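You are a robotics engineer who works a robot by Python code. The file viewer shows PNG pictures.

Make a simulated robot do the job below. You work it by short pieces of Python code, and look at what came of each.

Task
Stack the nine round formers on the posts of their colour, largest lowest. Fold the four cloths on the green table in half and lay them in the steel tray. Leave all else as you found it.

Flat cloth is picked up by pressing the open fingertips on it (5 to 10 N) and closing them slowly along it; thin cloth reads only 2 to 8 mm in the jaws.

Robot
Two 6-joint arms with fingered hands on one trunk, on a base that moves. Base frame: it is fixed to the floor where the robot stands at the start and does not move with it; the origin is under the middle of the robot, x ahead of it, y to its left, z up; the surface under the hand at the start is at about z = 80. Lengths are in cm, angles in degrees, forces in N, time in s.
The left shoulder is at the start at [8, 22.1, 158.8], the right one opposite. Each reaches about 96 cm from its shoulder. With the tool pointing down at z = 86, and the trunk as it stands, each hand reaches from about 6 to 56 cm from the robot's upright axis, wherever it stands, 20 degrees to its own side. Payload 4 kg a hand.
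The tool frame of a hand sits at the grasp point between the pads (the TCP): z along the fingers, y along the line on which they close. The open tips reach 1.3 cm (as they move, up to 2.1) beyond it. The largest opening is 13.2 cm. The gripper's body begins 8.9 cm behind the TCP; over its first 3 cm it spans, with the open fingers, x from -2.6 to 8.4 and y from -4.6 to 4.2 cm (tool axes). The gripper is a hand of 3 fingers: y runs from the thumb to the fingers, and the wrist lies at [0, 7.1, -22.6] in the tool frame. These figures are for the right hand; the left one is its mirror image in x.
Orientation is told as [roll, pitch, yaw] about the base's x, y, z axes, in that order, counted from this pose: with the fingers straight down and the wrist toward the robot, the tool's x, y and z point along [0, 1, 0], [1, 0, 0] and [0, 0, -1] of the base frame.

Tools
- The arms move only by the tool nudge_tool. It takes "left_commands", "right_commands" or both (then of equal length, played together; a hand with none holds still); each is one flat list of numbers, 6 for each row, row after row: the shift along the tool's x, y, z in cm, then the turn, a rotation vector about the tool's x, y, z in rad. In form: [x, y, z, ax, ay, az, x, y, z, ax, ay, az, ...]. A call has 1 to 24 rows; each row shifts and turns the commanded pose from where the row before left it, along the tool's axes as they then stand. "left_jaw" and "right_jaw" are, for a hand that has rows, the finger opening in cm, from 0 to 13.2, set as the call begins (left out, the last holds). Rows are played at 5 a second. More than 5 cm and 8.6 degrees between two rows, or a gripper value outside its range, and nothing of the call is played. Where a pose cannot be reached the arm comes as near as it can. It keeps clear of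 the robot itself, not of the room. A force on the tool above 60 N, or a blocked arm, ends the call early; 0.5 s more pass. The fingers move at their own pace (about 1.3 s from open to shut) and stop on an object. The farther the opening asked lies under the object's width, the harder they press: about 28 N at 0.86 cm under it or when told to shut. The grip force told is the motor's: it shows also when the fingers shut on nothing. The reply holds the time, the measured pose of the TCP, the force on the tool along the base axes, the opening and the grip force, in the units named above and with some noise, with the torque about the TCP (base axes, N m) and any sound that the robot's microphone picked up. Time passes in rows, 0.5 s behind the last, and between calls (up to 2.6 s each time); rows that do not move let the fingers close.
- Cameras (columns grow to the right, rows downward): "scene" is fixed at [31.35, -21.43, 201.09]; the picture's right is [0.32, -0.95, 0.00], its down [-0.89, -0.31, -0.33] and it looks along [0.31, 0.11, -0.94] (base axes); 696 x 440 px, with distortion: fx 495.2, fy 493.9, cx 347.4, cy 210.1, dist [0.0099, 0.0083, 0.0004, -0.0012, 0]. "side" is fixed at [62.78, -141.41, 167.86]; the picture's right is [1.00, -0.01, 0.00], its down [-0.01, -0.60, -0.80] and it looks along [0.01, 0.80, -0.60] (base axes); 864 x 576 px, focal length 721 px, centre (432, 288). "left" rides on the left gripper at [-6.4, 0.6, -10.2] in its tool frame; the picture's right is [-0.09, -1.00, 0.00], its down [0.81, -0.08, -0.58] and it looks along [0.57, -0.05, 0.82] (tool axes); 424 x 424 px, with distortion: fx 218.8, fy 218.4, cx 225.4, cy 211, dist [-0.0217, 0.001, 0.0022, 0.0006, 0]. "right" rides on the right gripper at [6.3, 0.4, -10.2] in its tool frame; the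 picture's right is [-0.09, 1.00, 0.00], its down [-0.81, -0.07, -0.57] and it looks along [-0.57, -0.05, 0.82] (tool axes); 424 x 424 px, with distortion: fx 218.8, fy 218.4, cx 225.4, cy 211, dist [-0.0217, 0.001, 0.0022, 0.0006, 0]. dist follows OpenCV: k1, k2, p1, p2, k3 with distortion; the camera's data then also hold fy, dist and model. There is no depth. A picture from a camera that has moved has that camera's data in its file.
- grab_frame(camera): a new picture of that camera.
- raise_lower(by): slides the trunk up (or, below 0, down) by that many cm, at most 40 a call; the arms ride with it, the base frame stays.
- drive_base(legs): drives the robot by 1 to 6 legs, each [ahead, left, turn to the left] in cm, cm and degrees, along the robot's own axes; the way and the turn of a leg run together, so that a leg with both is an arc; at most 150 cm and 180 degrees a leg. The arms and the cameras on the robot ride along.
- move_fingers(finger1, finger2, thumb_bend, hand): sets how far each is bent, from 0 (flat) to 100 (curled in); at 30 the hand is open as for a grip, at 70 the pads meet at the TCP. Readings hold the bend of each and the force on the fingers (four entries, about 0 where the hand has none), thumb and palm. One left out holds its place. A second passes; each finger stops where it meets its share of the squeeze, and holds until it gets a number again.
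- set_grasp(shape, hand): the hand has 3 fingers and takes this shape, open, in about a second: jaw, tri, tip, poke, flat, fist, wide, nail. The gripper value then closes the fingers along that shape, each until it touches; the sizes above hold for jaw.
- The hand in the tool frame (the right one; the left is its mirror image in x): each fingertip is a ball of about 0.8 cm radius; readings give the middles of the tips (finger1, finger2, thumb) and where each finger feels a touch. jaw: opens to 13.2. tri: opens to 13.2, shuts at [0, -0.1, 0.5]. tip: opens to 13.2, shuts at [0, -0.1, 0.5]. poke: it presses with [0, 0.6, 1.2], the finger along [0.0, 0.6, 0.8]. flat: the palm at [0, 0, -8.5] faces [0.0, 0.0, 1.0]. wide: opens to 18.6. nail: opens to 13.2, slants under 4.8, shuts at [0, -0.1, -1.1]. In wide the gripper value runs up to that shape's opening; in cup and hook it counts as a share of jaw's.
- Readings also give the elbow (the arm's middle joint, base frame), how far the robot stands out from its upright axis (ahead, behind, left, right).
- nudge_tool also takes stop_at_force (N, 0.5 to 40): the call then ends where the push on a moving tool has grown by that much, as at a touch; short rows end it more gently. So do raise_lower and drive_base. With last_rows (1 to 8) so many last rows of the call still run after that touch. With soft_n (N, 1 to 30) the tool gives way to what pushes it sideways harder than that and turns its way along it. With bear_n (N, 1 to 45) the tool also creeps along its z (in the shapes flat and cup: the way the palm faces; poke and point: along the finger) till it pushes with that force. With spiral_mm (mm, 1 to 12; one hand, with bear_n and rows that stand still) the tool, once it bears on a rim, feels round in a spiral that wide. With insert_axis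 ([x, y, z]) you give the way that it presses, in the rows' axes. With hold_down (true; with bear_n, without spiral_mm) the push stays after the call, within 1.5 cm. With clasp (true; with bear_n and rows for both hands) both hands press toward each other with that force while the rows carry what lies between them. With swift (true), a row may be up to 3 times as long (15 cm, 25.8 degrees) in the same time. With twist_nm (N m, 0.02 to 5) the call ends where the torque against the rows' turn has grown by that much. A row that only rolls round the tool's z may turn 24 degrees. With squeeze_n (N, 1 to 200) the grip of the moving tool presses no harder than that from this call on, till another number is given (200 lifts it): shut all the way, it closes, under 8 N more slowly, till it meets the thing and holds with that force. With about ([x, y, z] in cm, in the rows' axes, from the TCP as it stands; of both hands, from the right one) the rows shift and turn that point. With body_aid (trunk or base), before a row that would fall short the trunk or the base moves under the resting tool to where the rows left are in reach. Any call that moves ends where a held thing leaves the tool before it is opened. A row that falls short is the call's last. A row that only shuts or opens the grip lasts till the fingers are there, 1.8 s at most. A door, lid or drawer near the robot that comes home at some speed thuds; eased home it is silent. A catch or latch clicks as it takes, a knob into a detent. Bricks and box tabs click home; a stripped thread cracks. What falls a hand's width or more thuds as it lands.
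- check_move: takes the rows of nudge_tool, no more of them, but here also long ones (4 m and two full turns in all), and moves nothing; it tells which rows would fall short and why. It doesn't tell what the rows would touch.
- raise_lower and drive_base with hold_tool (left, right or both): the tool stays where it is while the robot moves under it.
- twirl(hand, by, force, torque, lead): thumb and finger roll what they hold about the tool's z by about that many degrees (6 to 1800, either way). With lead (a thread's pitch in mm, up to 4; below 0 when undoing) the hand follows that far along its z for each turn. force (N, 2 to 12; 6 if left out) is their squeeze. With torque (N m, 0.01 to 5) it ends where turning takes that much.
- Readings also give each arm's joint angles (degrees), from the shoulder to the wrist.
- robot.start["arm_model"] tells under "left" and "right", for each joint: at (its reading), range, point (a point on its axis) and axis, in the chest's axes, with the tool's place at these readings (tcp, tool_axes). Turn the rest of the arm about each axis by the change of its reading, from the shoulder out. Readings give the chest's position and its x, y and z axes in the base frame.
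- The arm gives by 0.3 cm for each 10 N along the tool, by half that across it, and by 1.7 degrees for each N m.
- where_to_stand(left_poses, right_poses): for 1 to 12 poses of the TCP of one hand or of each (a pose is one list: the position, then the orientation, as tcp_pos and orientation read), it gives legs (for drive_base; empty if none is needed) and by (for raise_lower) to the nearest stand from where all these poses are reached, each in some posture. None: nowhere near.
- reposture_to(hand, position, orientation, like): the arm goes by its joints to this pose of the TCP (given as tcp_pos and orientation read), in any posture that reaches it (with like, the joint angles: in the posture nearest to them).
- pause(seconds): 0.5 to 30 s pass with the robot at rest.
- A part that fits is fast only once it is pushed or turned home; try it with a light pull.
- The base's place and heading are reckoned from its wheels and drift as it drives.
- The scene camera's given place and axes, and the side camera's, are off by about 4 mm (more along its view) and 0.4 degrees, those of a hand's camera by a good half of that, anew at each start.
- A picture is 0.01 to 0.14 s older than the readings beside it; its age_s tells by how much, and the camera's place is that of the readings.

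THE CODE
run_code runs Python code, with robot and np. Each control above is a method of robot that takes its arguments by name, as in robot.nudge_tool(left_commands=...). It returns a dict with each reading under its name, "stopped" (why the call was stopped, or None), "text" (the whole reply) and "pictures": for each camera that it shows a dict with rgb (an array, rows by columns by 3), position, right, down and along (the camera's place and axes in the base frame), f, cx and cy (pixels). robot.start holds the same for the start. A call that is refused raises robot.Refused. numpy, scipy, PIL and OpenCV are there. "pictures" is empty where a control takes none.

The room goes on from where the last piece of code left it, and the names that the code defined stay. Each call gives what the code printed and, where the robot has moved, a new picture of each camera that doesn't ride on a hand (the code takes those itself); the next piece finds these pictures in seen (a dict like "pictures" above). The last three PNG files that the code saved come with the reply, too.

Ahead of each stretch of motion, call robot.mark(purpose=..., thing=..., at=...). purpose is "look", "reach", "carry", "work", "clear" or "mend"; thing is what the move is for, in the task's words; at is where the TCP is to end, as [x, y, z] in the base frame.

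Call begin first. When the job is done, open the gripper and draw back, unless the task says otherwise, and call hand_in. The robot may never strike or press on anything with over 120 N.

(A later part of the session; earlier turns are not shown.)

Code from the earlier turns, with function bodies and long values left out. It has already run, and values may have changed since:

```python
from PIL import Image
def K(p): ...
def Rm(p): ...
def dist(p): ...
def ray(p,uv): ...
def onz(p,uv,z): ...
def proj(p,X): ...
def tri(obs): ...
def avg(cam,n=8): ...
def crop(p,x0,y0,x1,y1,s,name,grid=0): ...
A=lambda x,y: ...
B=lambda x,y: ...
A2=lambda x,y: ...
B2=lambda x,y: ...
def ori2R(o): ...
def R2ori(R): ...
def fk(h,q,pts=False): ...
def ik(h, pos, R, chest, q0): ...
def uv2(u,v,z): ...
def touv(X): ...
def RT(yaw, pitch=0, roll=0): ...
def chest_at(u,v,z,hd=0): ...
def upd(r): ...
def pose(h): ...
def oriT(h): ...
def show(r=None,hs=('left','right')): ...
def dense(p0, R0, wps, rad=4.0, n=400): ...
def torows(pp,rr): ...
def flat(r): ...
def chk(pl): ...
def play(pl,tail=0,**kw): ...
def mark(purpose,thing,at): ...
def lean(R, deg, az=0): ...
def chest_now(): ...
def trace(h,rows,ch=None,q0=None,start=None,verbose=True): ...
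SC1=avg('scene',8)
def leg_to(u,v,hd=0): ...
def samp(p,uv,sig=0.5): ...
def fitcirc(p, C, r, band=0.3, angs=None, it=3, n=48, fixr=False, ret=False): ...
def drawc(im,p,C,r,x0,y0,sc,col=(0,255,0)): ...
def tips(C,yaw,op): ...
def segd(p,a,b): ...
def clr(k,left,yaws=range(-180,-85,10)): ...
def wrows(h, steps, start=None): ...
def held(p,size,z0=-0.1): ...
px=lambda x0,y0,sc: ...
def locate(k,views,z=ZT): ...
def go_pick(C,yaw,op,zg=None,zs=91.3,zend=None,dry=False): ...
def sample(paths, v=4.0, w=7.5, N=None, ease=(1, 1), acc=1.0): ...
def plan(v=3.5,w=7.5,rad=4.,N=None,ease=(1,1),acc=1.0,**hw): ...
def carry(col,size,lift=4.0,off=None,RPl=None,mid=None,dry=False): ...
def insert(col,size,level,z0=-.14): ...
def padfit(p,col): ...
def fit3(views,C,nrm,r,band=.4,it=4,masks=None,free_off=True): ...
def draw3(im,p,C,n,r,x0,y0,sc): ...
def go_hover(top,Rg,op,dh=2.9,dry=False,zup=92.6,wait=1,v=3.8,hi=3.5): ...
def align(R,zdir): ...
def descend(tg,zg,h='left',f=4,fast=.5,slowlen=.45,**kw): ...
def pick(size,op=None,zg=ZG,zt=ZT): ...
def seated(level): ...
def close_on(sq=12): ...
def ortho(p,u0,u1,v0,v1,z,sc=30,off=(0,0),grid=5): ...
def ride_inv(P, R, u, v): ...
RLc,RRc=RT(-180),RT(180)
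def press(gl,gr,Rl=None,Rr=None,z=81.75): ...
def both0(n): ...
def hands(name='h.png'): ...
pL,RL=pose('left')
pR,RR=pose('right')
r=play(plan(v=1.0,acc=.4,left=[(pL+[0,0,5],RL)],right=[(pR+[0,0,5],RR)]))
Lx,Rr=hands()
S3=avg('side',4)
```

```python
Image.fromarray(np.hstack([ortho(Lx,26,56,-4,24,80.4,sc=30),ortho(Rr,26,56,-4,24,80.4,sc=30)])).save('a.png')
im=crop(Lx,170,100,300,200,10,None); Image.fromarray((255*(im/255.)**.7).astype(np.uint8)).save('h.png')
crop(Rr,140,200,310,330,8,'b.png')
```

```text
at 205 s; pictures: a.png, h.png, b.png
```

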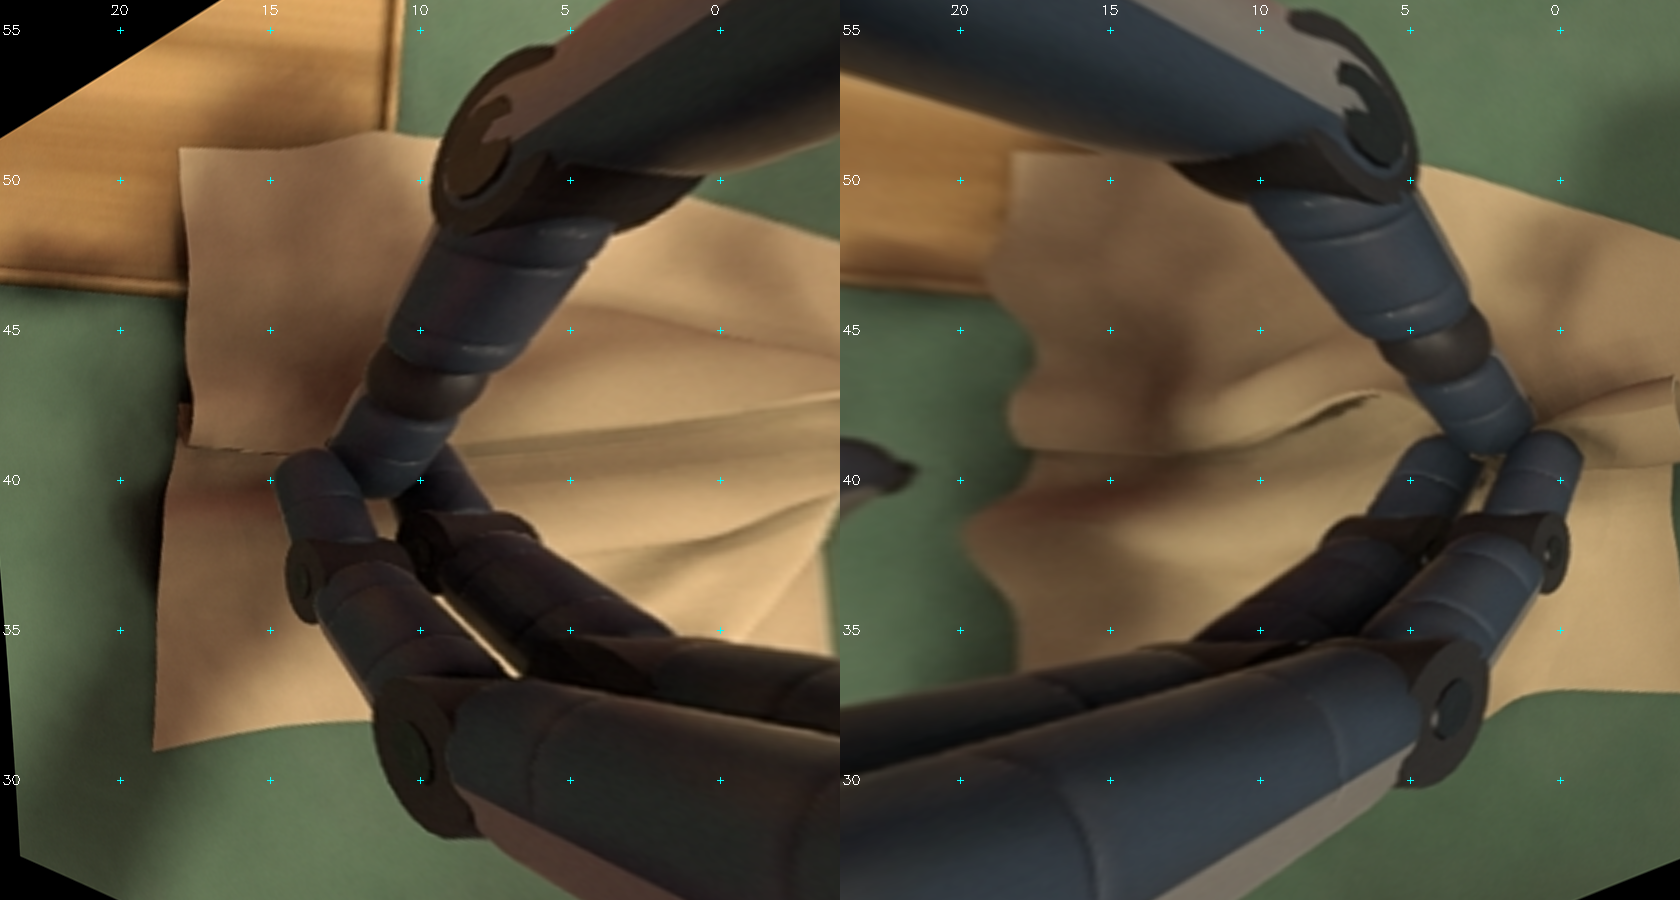

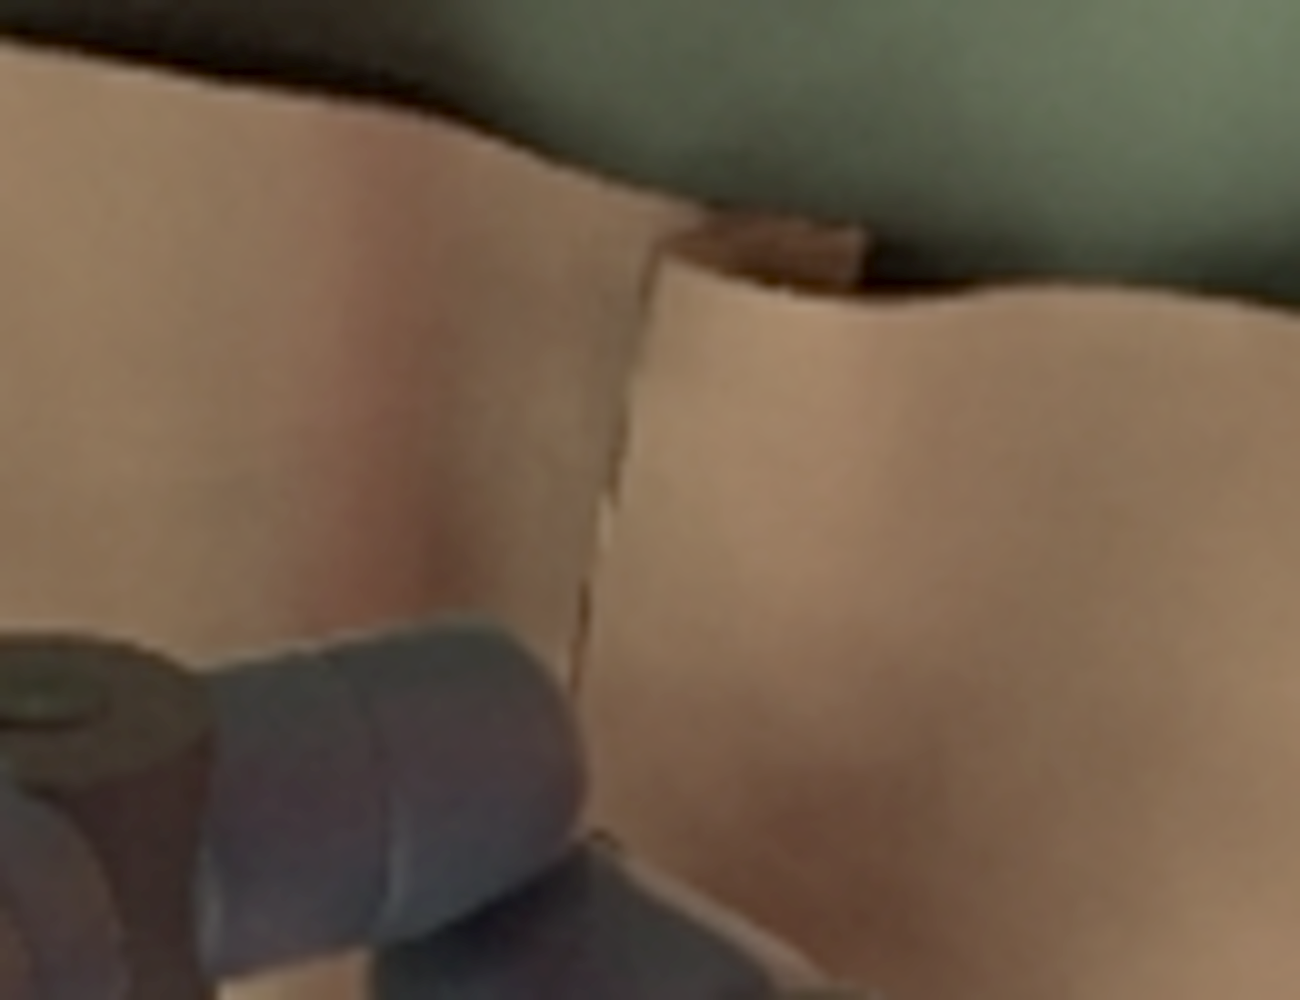

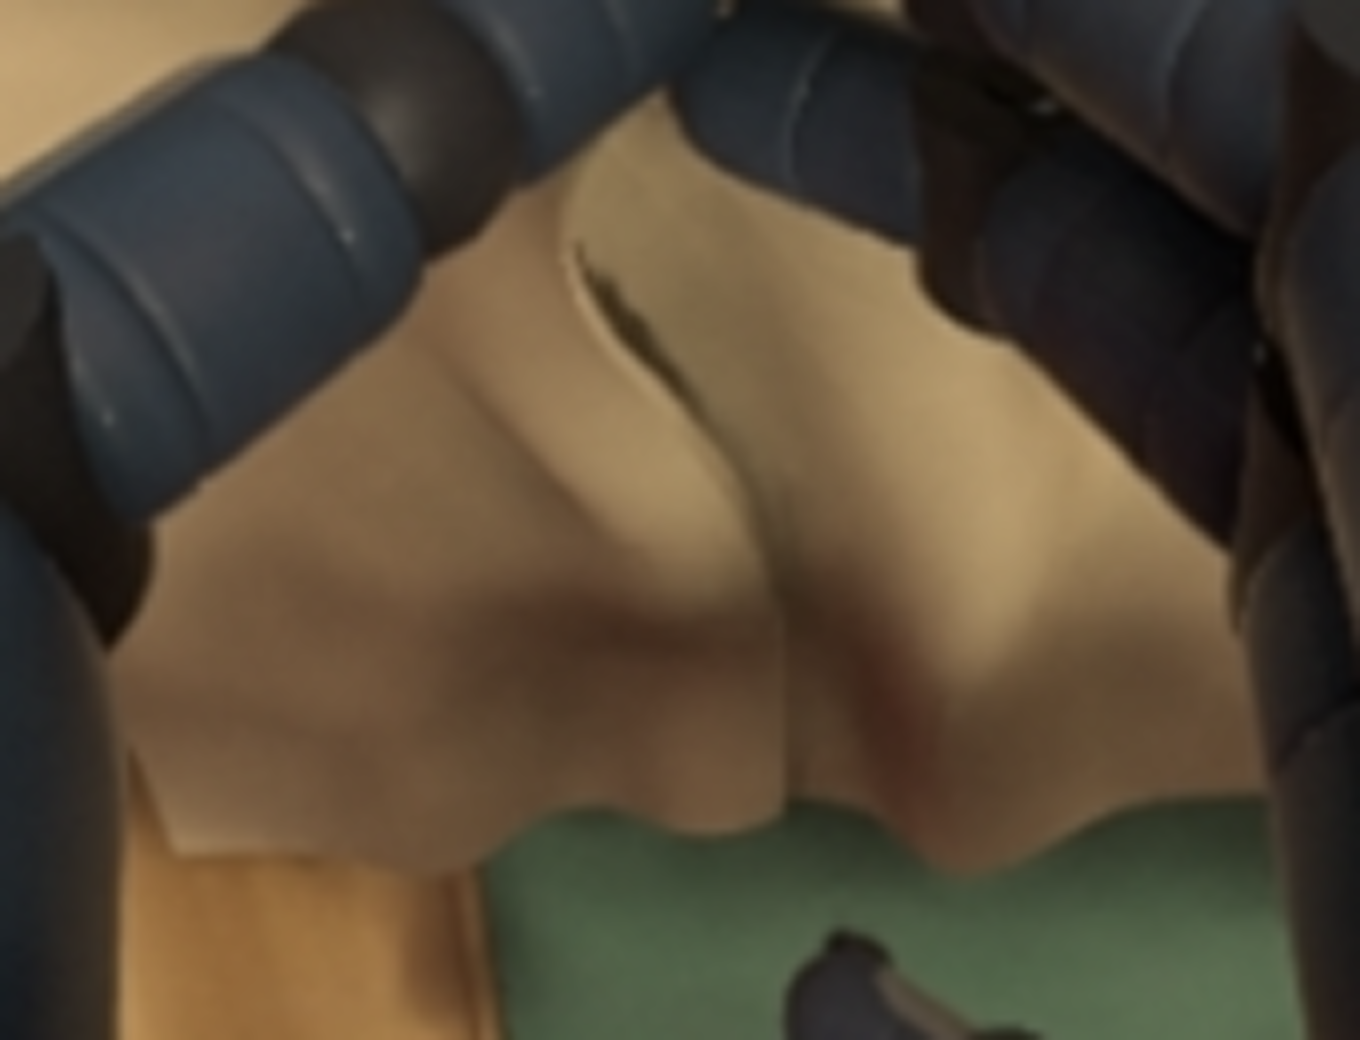

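```python
mark('mend','tan cloth',uv2(41.6,13.8,81.5))
pR,RR=pose('right')
r=play(plan(v=1.3,acc=.5,rad=1,left=[(uv2(41.6,13.8,83.4),RLc),(uv2(41.6,13.8,81.75),RLc)],right=[(uv2(40.8,-.9,85),RRc),(uv2(40.8,-.9,84.6),RRc)]),left_jaw=1.9); show(r)
r=play({'left':np.zeros((4,6))},bear_n=5); show(r,['left'])
r=play({'left':np.zeros((4,6))},bear_n=5,left_jaw=5.4); show(r,['left'])
Lx,Rr=hands()
Image.fromarray(ortho(Lx,26,56,-4,24,80.4,sc=30)).save('a.png')
```

```text
t=206.5 left uv [41.65 13.81 81.73] ori [  0.   -0.1 180. ] F [0.4, 0.2, 0.2] w 1.87 grip 0.0 ff [0.1, 0.0, 0.0, 0.0, 0.1, 0.0] tips [[-1.2, 1.65, 0.48], [1.28, 1.68, 0.54], [0.02, -1.83, 0.48]] q [-27.2, -6.9, 0.0, 118.8, -17.8, -76.0, -153.8]
t=206.5 right uv [40.83 -0.89 84.68] ori [  0.    0.1 180. ] F [0.1, -0.1, -0.3] w 0.0 grip 20.0 ff [0.0, 0.0, 0.0, 0.0, 0.1, 0.0] tips [[1.29, 0.31, 0.39], [-1.14, 0.39, 0.49], [0.03, -0.8, 0.26]] q [-27.6, -6.6, 0.0, 123.7, -17.4, -80.6, -155.7]
t=207.5 left uv [41.61 13.8  81.46] ori [  0.1   0.  180. ] F [-0.7, -0.4, 7.2] w 1.9 grip 0.0 ff [0.1, 0.1, 0.0, 0.0, 2.0, 0.0] tips [[-1.2, 1.65, 0.48], [1.28, 1.68, 0.54], [0.03, -1.9, 0.42]] q [-27.2, -7.1, 0.0, 118.4, -17.8, -75.3, -153.6]
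t=209.7 left uv [41.66 13.82 81.4 ] ori [  0.   -0.2 180. ] F [-1.0, 0.2, 7.0] w 2.6 grip 0.1 ff [0.0, 0.1, 0.1, 0.1, 1.7, 0.0] tips [[-1.13, 1.86, 0.45], [1.24, 1.81, 0.47], [-0.03, -2.07, 0.33]] q [-27.1, -6.9, 0.0, 118.2, -17.7, -75.5, -153.7]
at 211 s; pictures: scene, side, h.png, a.png
```

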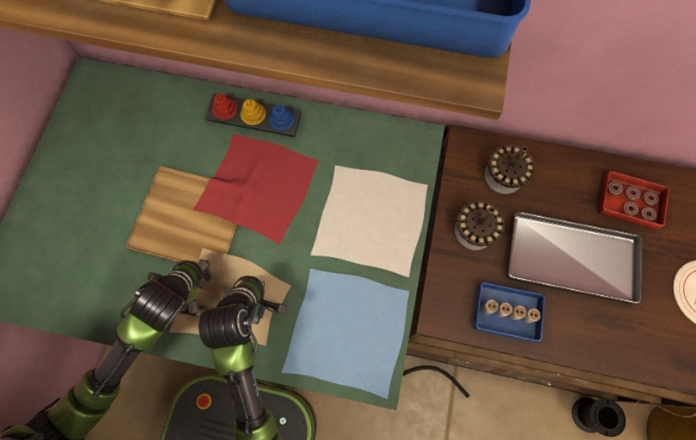

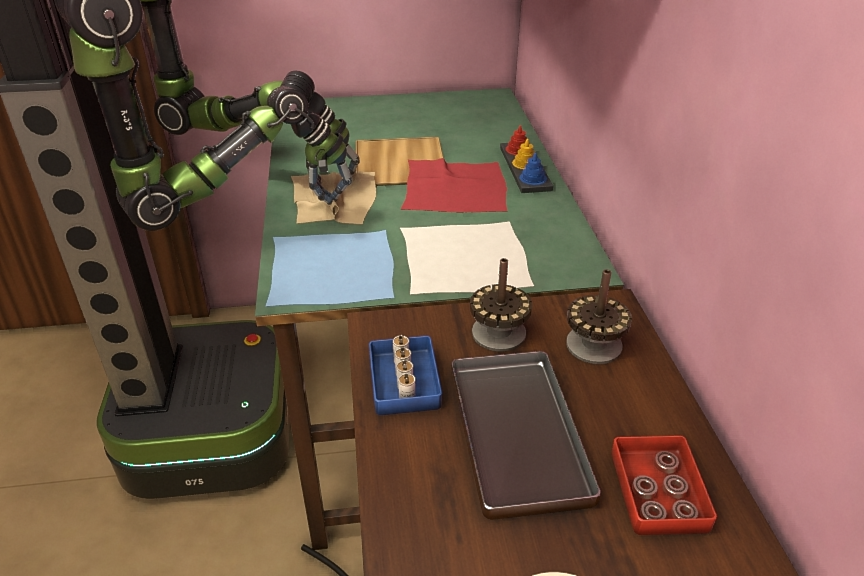

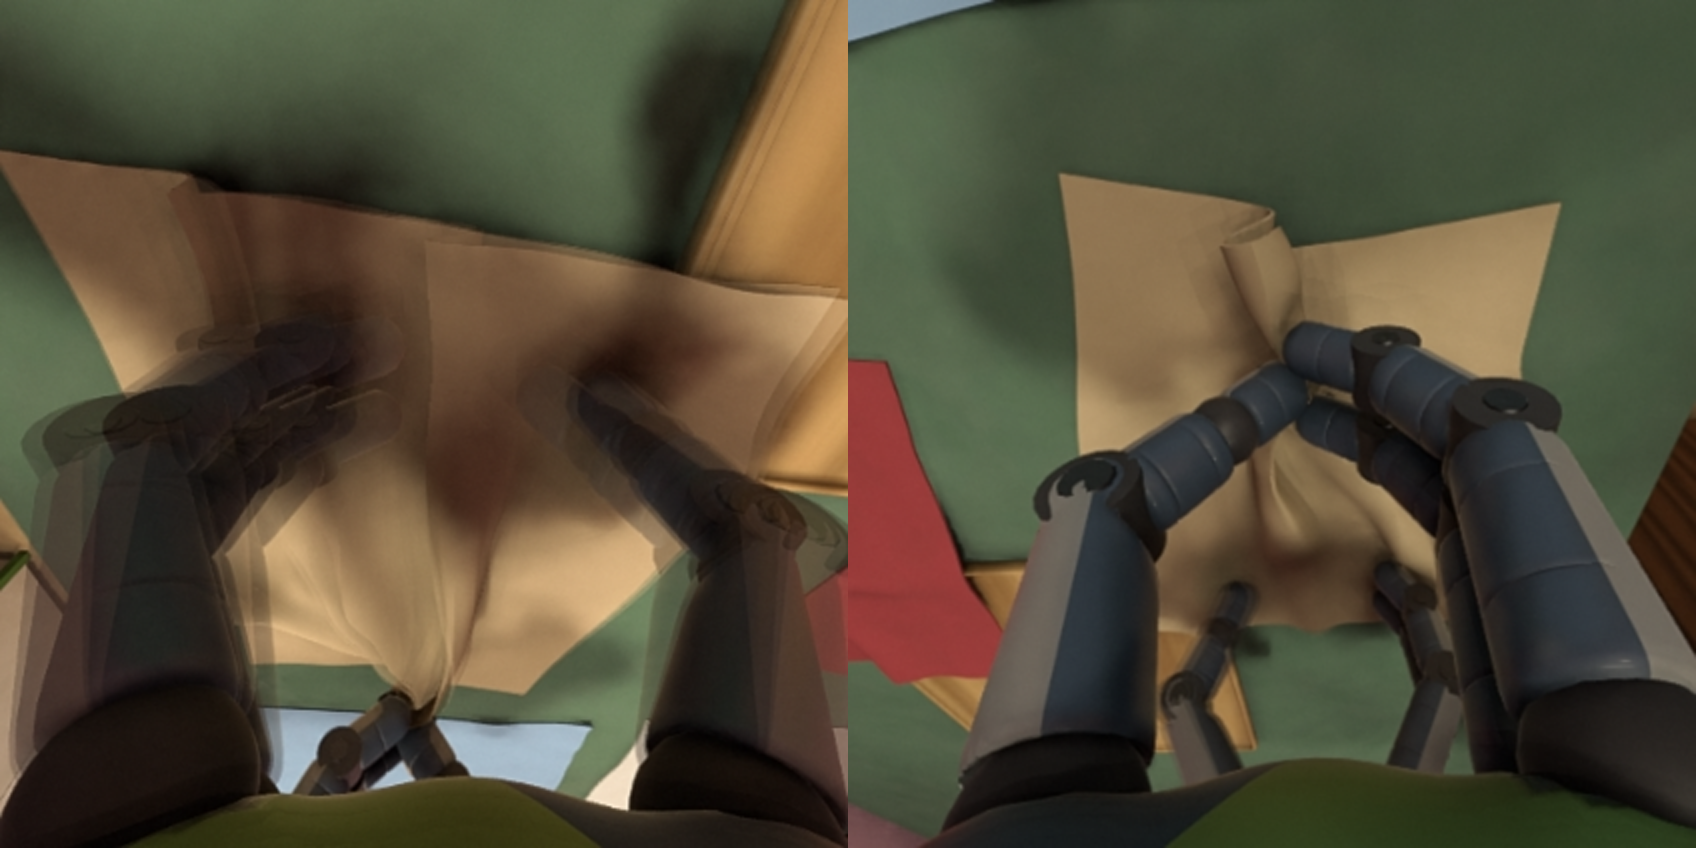

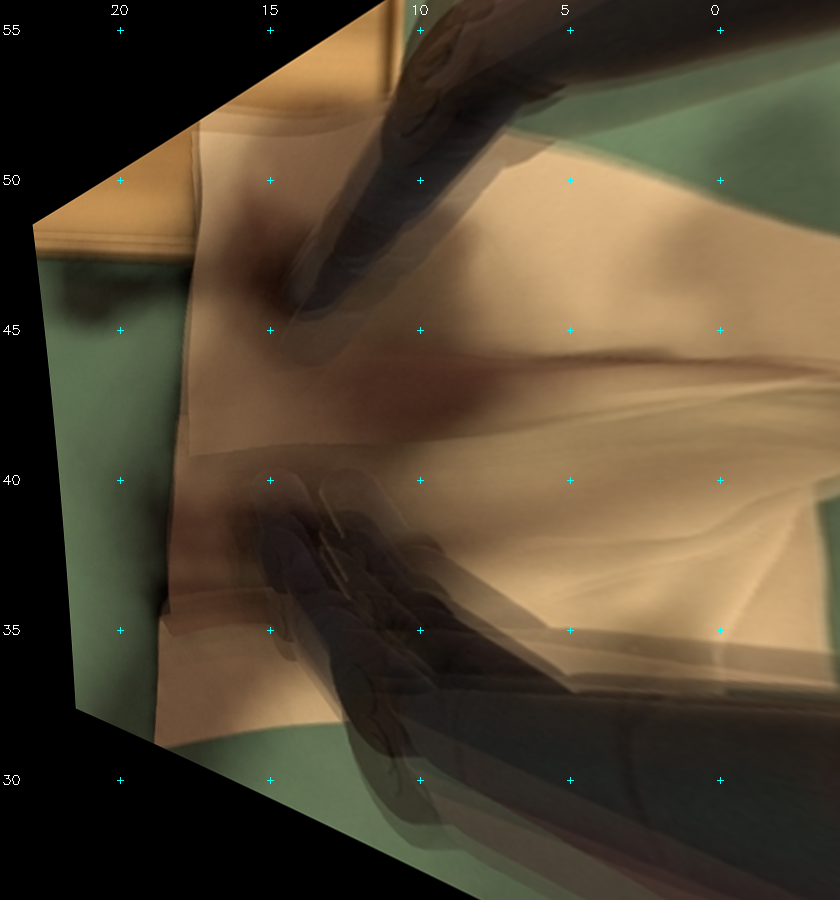

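```python
Lx,Rr=hands(); S2=avg('scene',5)
Image.fromarray(np.hstack([ortho(Lx,26,56,-4,24,80.4,sc=30),ortho(Rr,26,56,-4,24,80.4,sc=30)])).save('a.png')
Image.fromarray(np.hstack([ortho(SC1,42,78,5,42,80.4,sc=22),ortho(S2,42,78,5,42,80.4,sc=22)])).save('b.png')
print(r['text'][:900]); print(touv(Lx['position']))
```

```text
time_s: 209.7
left_tcp_pos: [39.76, 18.59, 81.4]
left_orientation: [0.0, -0.2, -173.3]
left_force: [-1.0, 0.2, 7.0]
left_mean force: [-1.76, 0.2, 5.23]
left_wrist_torque: [0.02, 0.04, -0.03]
left_width: 2.6
left_finger_force: 0.1
left_shape: jaw
left_bend: [64.0, 64.0, 62.0]
left_finger forces: [0.0, 0.1, 0.1, 0.1, 1.7, 0.0]
left_fingertips: [[-1.13, 1.86, 0.45], [1.24, 1.81, 0.47], [-0.03, -2.07, 0.33]]
left_touch: [-, -, [-0.02, -2.16, 1.41]]
left_joint angles: [-27.1, -6.9, 0.0, 118.2, -17.7, -75.5, -153.7]
left_elbow: [1.6, 29.6, 95.1]
right_tcp_pos: [40.61, 3.92, 84.65]
right_orientation: [0.0, 0.1, -173.3]
right_force: [0.2, -0.8, -0.6]
right_mean force: [0.08, -0.42, -0.65]
right_wrist_torque: [0.12, 0.0, 0.02]
right_width: 0.0
right_finger_force: 19.6
right_shape: jaw
right_bend: [72.0, 72.0, 73.0]
right_finger forces: [0.0, 0.0, 0.0, 0.0, 0.0, 0.0]
right_fingertips: [[1.29, 0.31
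[41.02 20.17 91.69]
at 212 s; pictures: h.png, a.png, b.png
```

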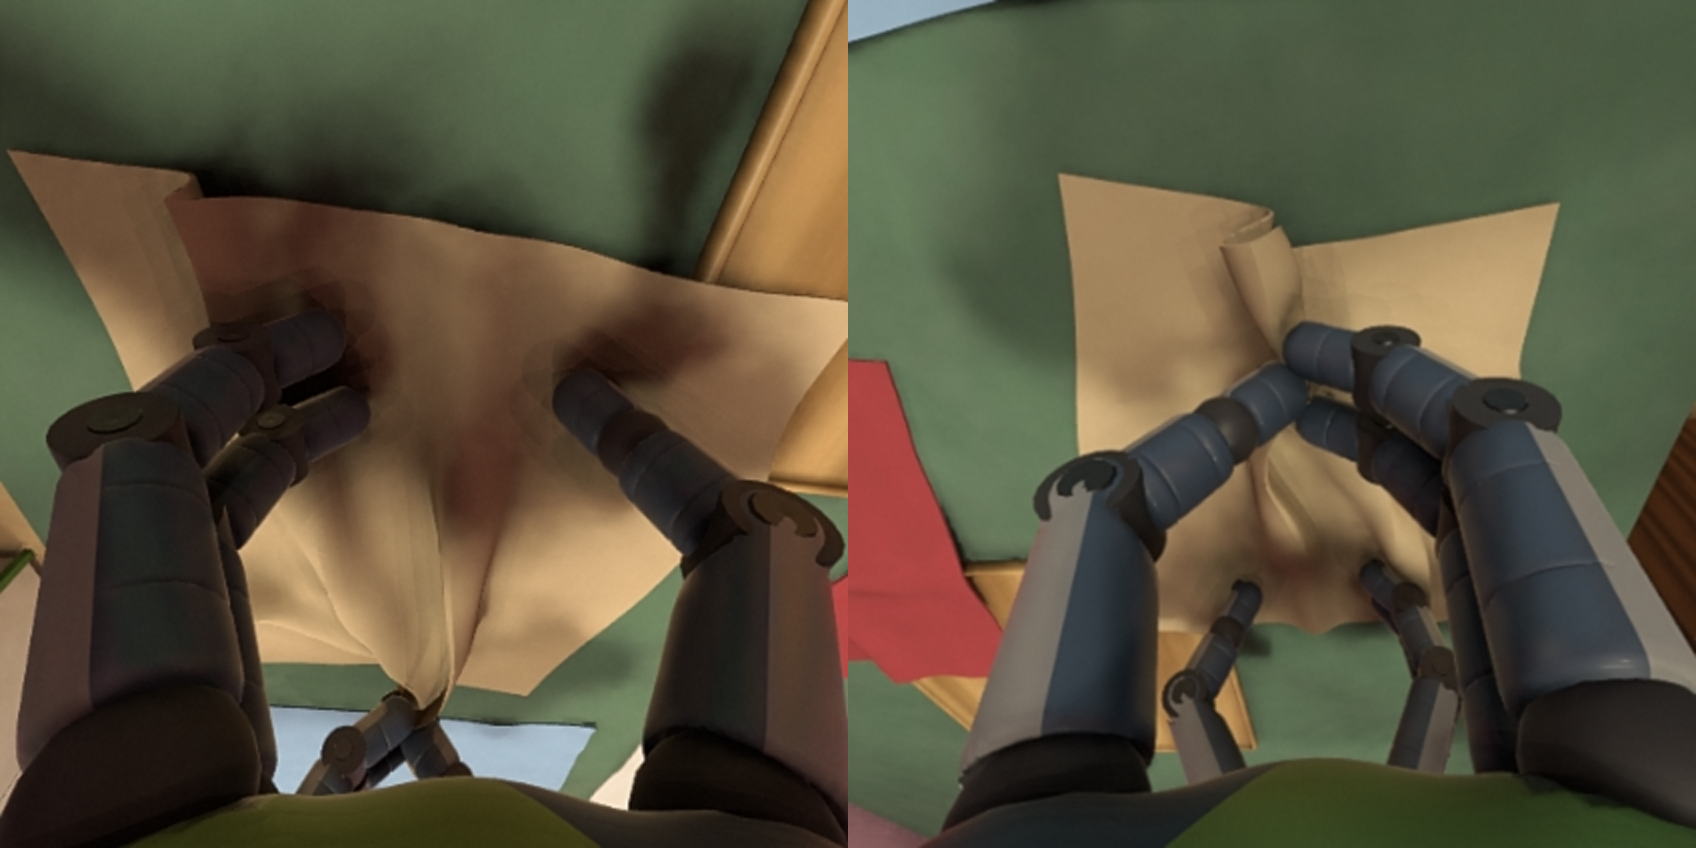

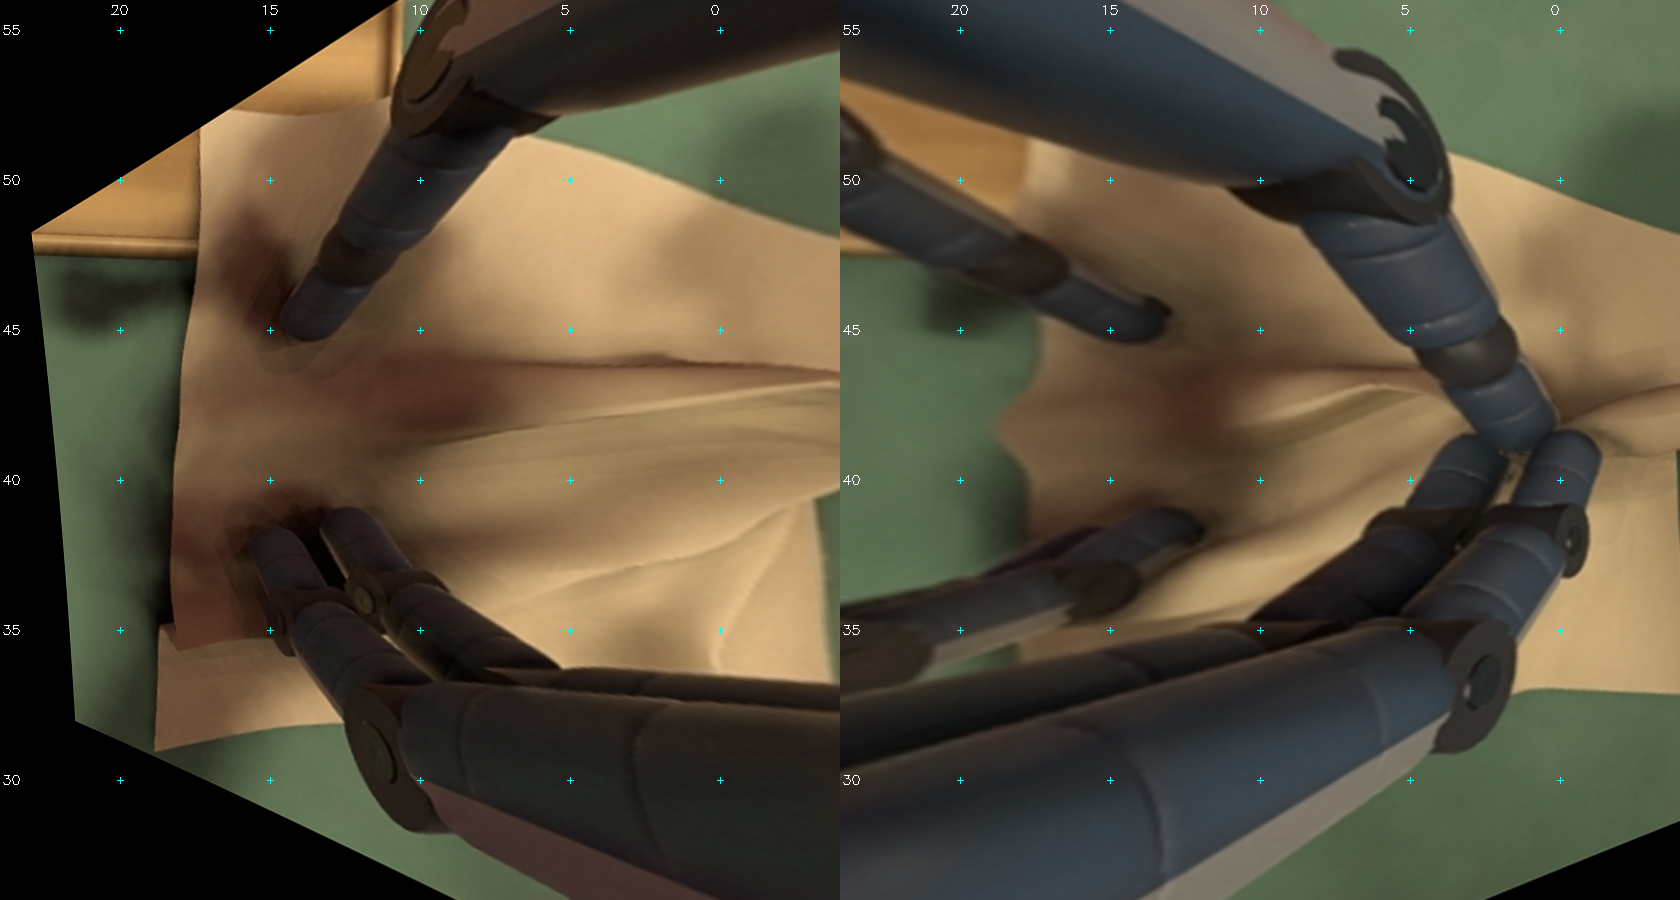

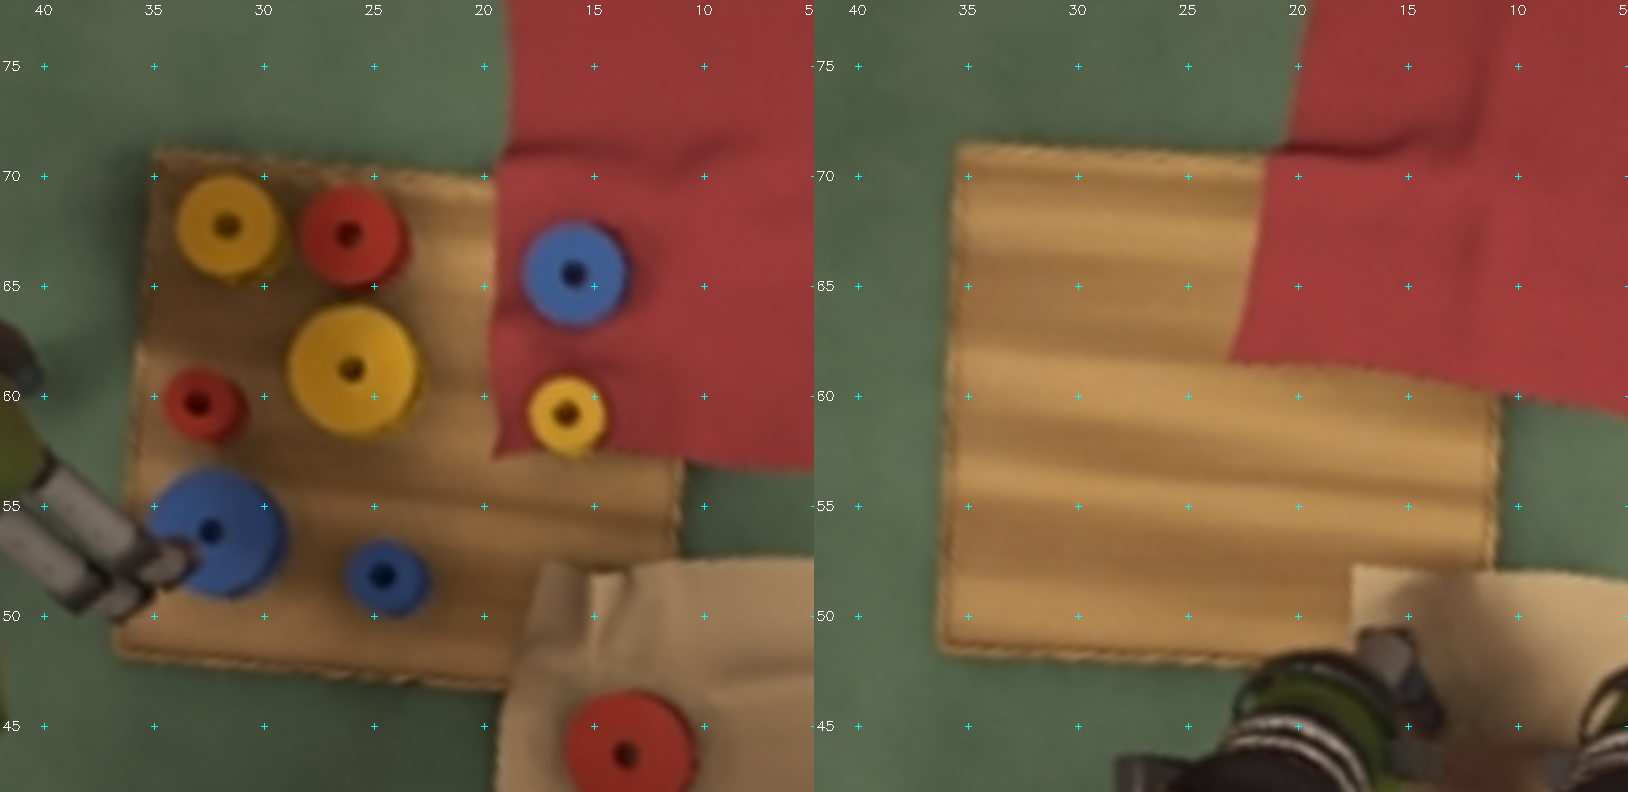

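```python
r=play({'left':np.zeros((8,6))},bear_n=6,left_jaw=0,squeeze_n=7.5); show(r,['left'])
robot.grab_frame(camera='left')
a=avg('left',1); b=avg('right',1)
Image.fromarray(np.hstack([crop(a,130,90,320,280,4,None),crop(b,130,200,320,390,4,None)])).save('h.png')
```

```text
t=214.1 left uv [41.75 13.82 81.55] ori [  0.    0.4 180. ] F [2.0, 0.4, 6.1] w 2.78 grip 1.9 ff [0.0, 0.0, 0.1, 0.0, 0.0, 0.0] tips [[-1.16, 3.85, 0.53], [1.13, 3.09, 0.6], [0.03, -1.16, 0.5]] q [-27.2, -7.1, 0.0, 118.6, -18.0, -75.1, -153.5]
at 215 s; pictures: scene, side, h.png
```

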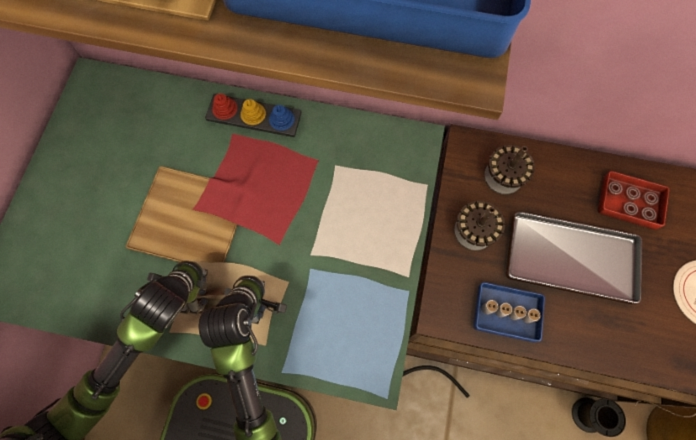

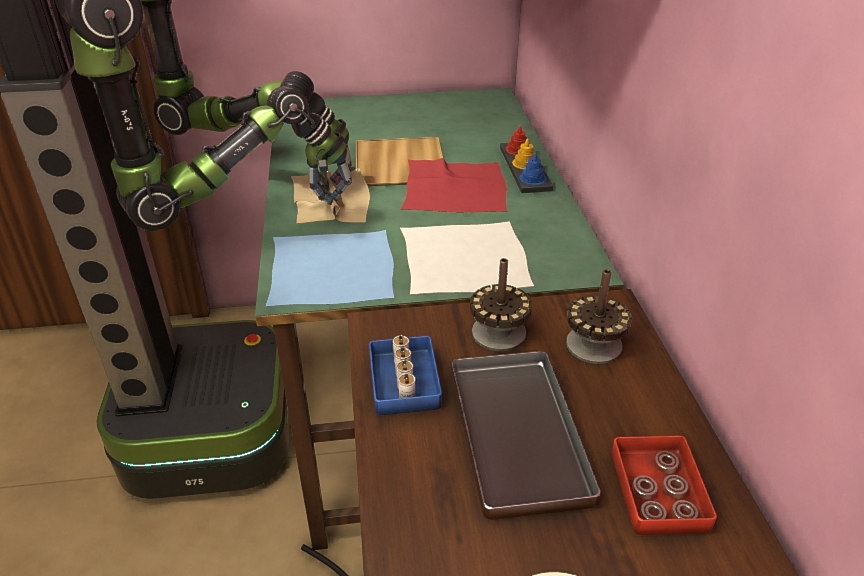

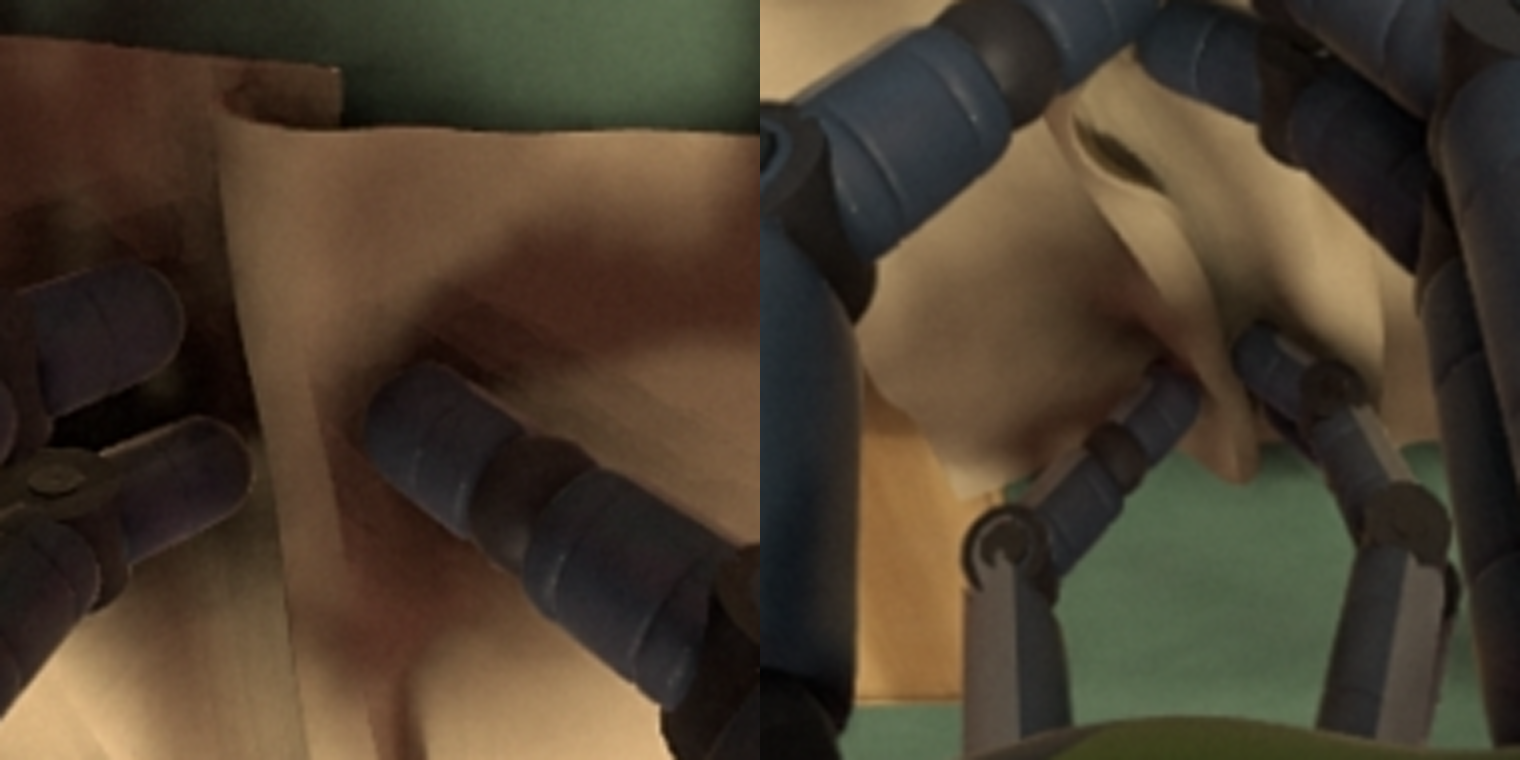

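```python
r=play({'left':np.zeros((4,6))},left_jaw=0,squeeze_n=20); show(r,['left'])
a=avg('left',2); b=avg('right',2)
Image.fromarray(np.hstack([crop(a,130,90,320,280,4,None),crop(b,130,200,320,390,4,None)])).save('h.png')
```

```text
t=216.4 left uv [41.63 13.84 81.38] ori [  0.    0.2 180. ] F [0.8, -0.1, 2.1] w 0.7 grip 20.3 ff [0.1, 0.0, 0.0, 0.0, 0.0, 0.0] tips [[-1.23, 1.93, 0.29], [1.18, 1.78, 0.4], [-0.02, 0.72, -0.07]] q [-27.3, -7.2, 0.0, 118.5, -18.1, -75.1, -153.4]
at 217 s; pictures: scene, side, h.png
```

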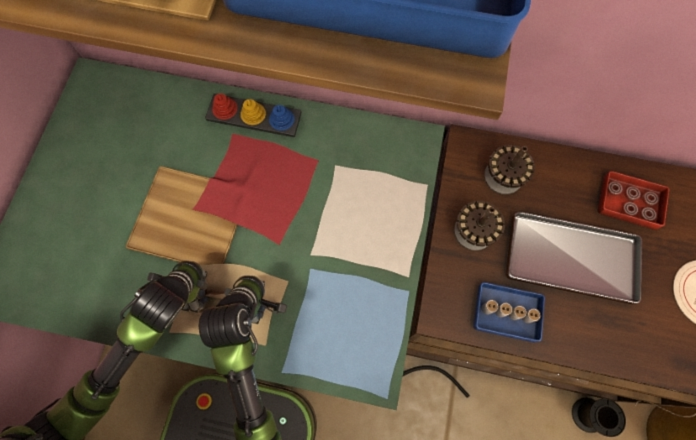

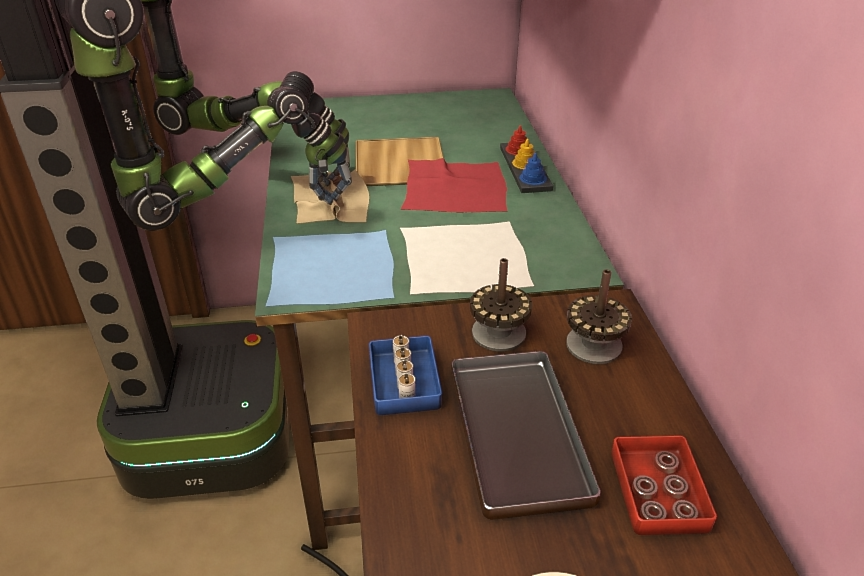

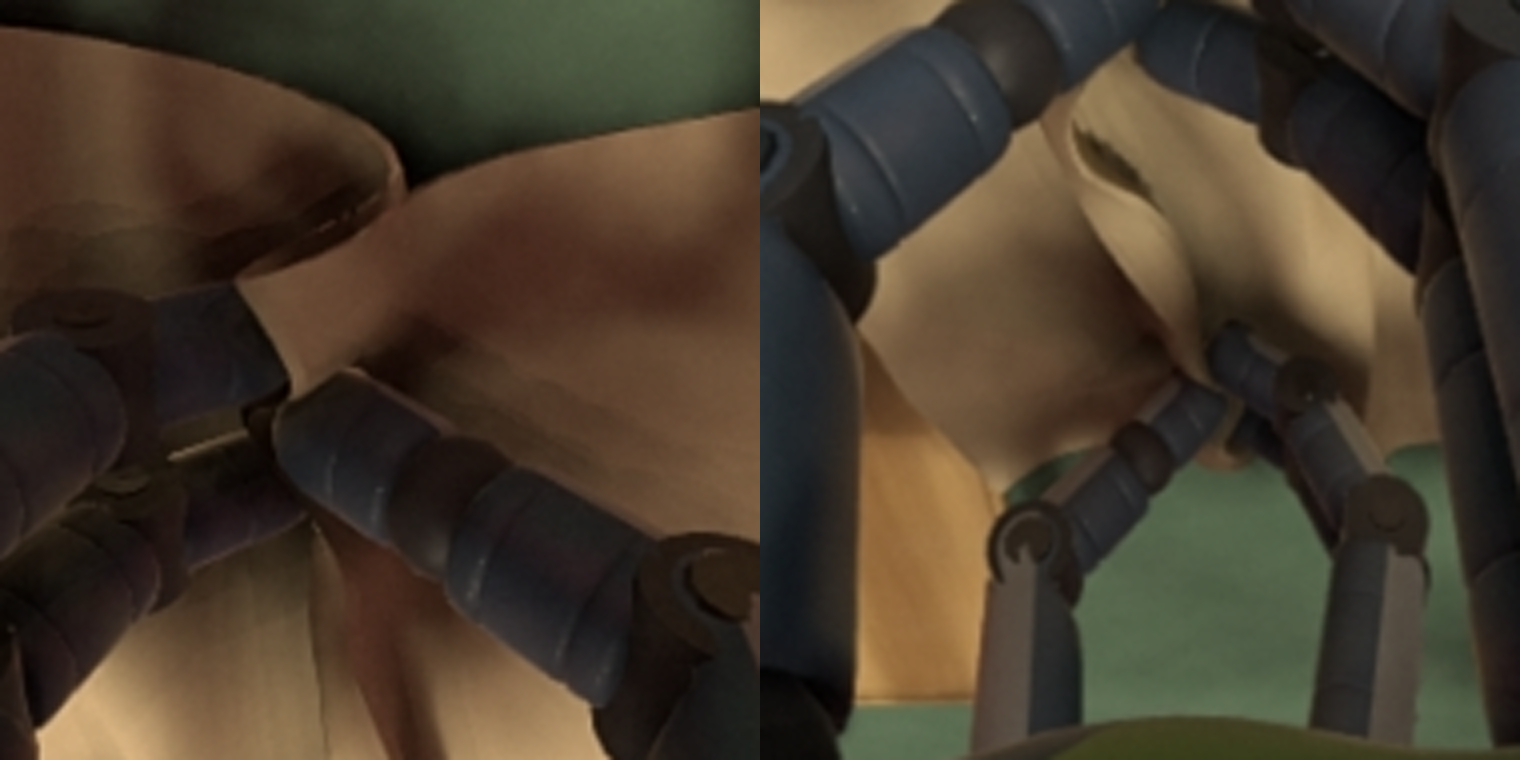

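```python
mark('work','tan cloth',uv2(42,14.9,98))
r=play(plan(v=1.2,acc=.4,rad=1.5,left=[(uv2(41.6,14.2,84.5),RLc),(uv2(41.6,14.9,89),RLc)],right=[(uv2(40.8,-.9,85.6),RRc),(uv2(40.8,-.9,89),RRc)])); show(r)
Lx,Rr=hands(); S3=avg('side',4); crop(S3,260,130,410,240,8,'a.png')
```

```text
t=218.9 left uv [41.62 14.93 88.89] ori [  0.1  -0.3 180. ] F [0.3, -0.3, -1.1] w 0.65 grip 19.8 ff [0.1, 0.0, 0.0, 0.0, 0.1, 0.0] tips [[-1.23, 1.93, 0.29], [1.16, 1.71, 0.41], [-0.02, 0.72, -0.07]] q [-25.4, -3.2, 0.0, 128.0, -16.1, -88.0, -159.1]
t=218.9 right uv [40.81 -0.94 88.97] ori [  0.    0.1 180. ] F [-0.2, 0.3, -1.1] w 0.0 grip 19.8 ff [0.0, 0.0, 0.0, 0.0, 0.0, 0.0] tips [[1.29, 0.31, 0.39], [-1.14, 0.39, 0.49], [0.03, -0.8, 0.26]] q [-27.5, -3.7, 0.0, 128.6, -17.1, -88.1, -158.0]
at 219 s; pictures: scene, side, h.png, a.png
```

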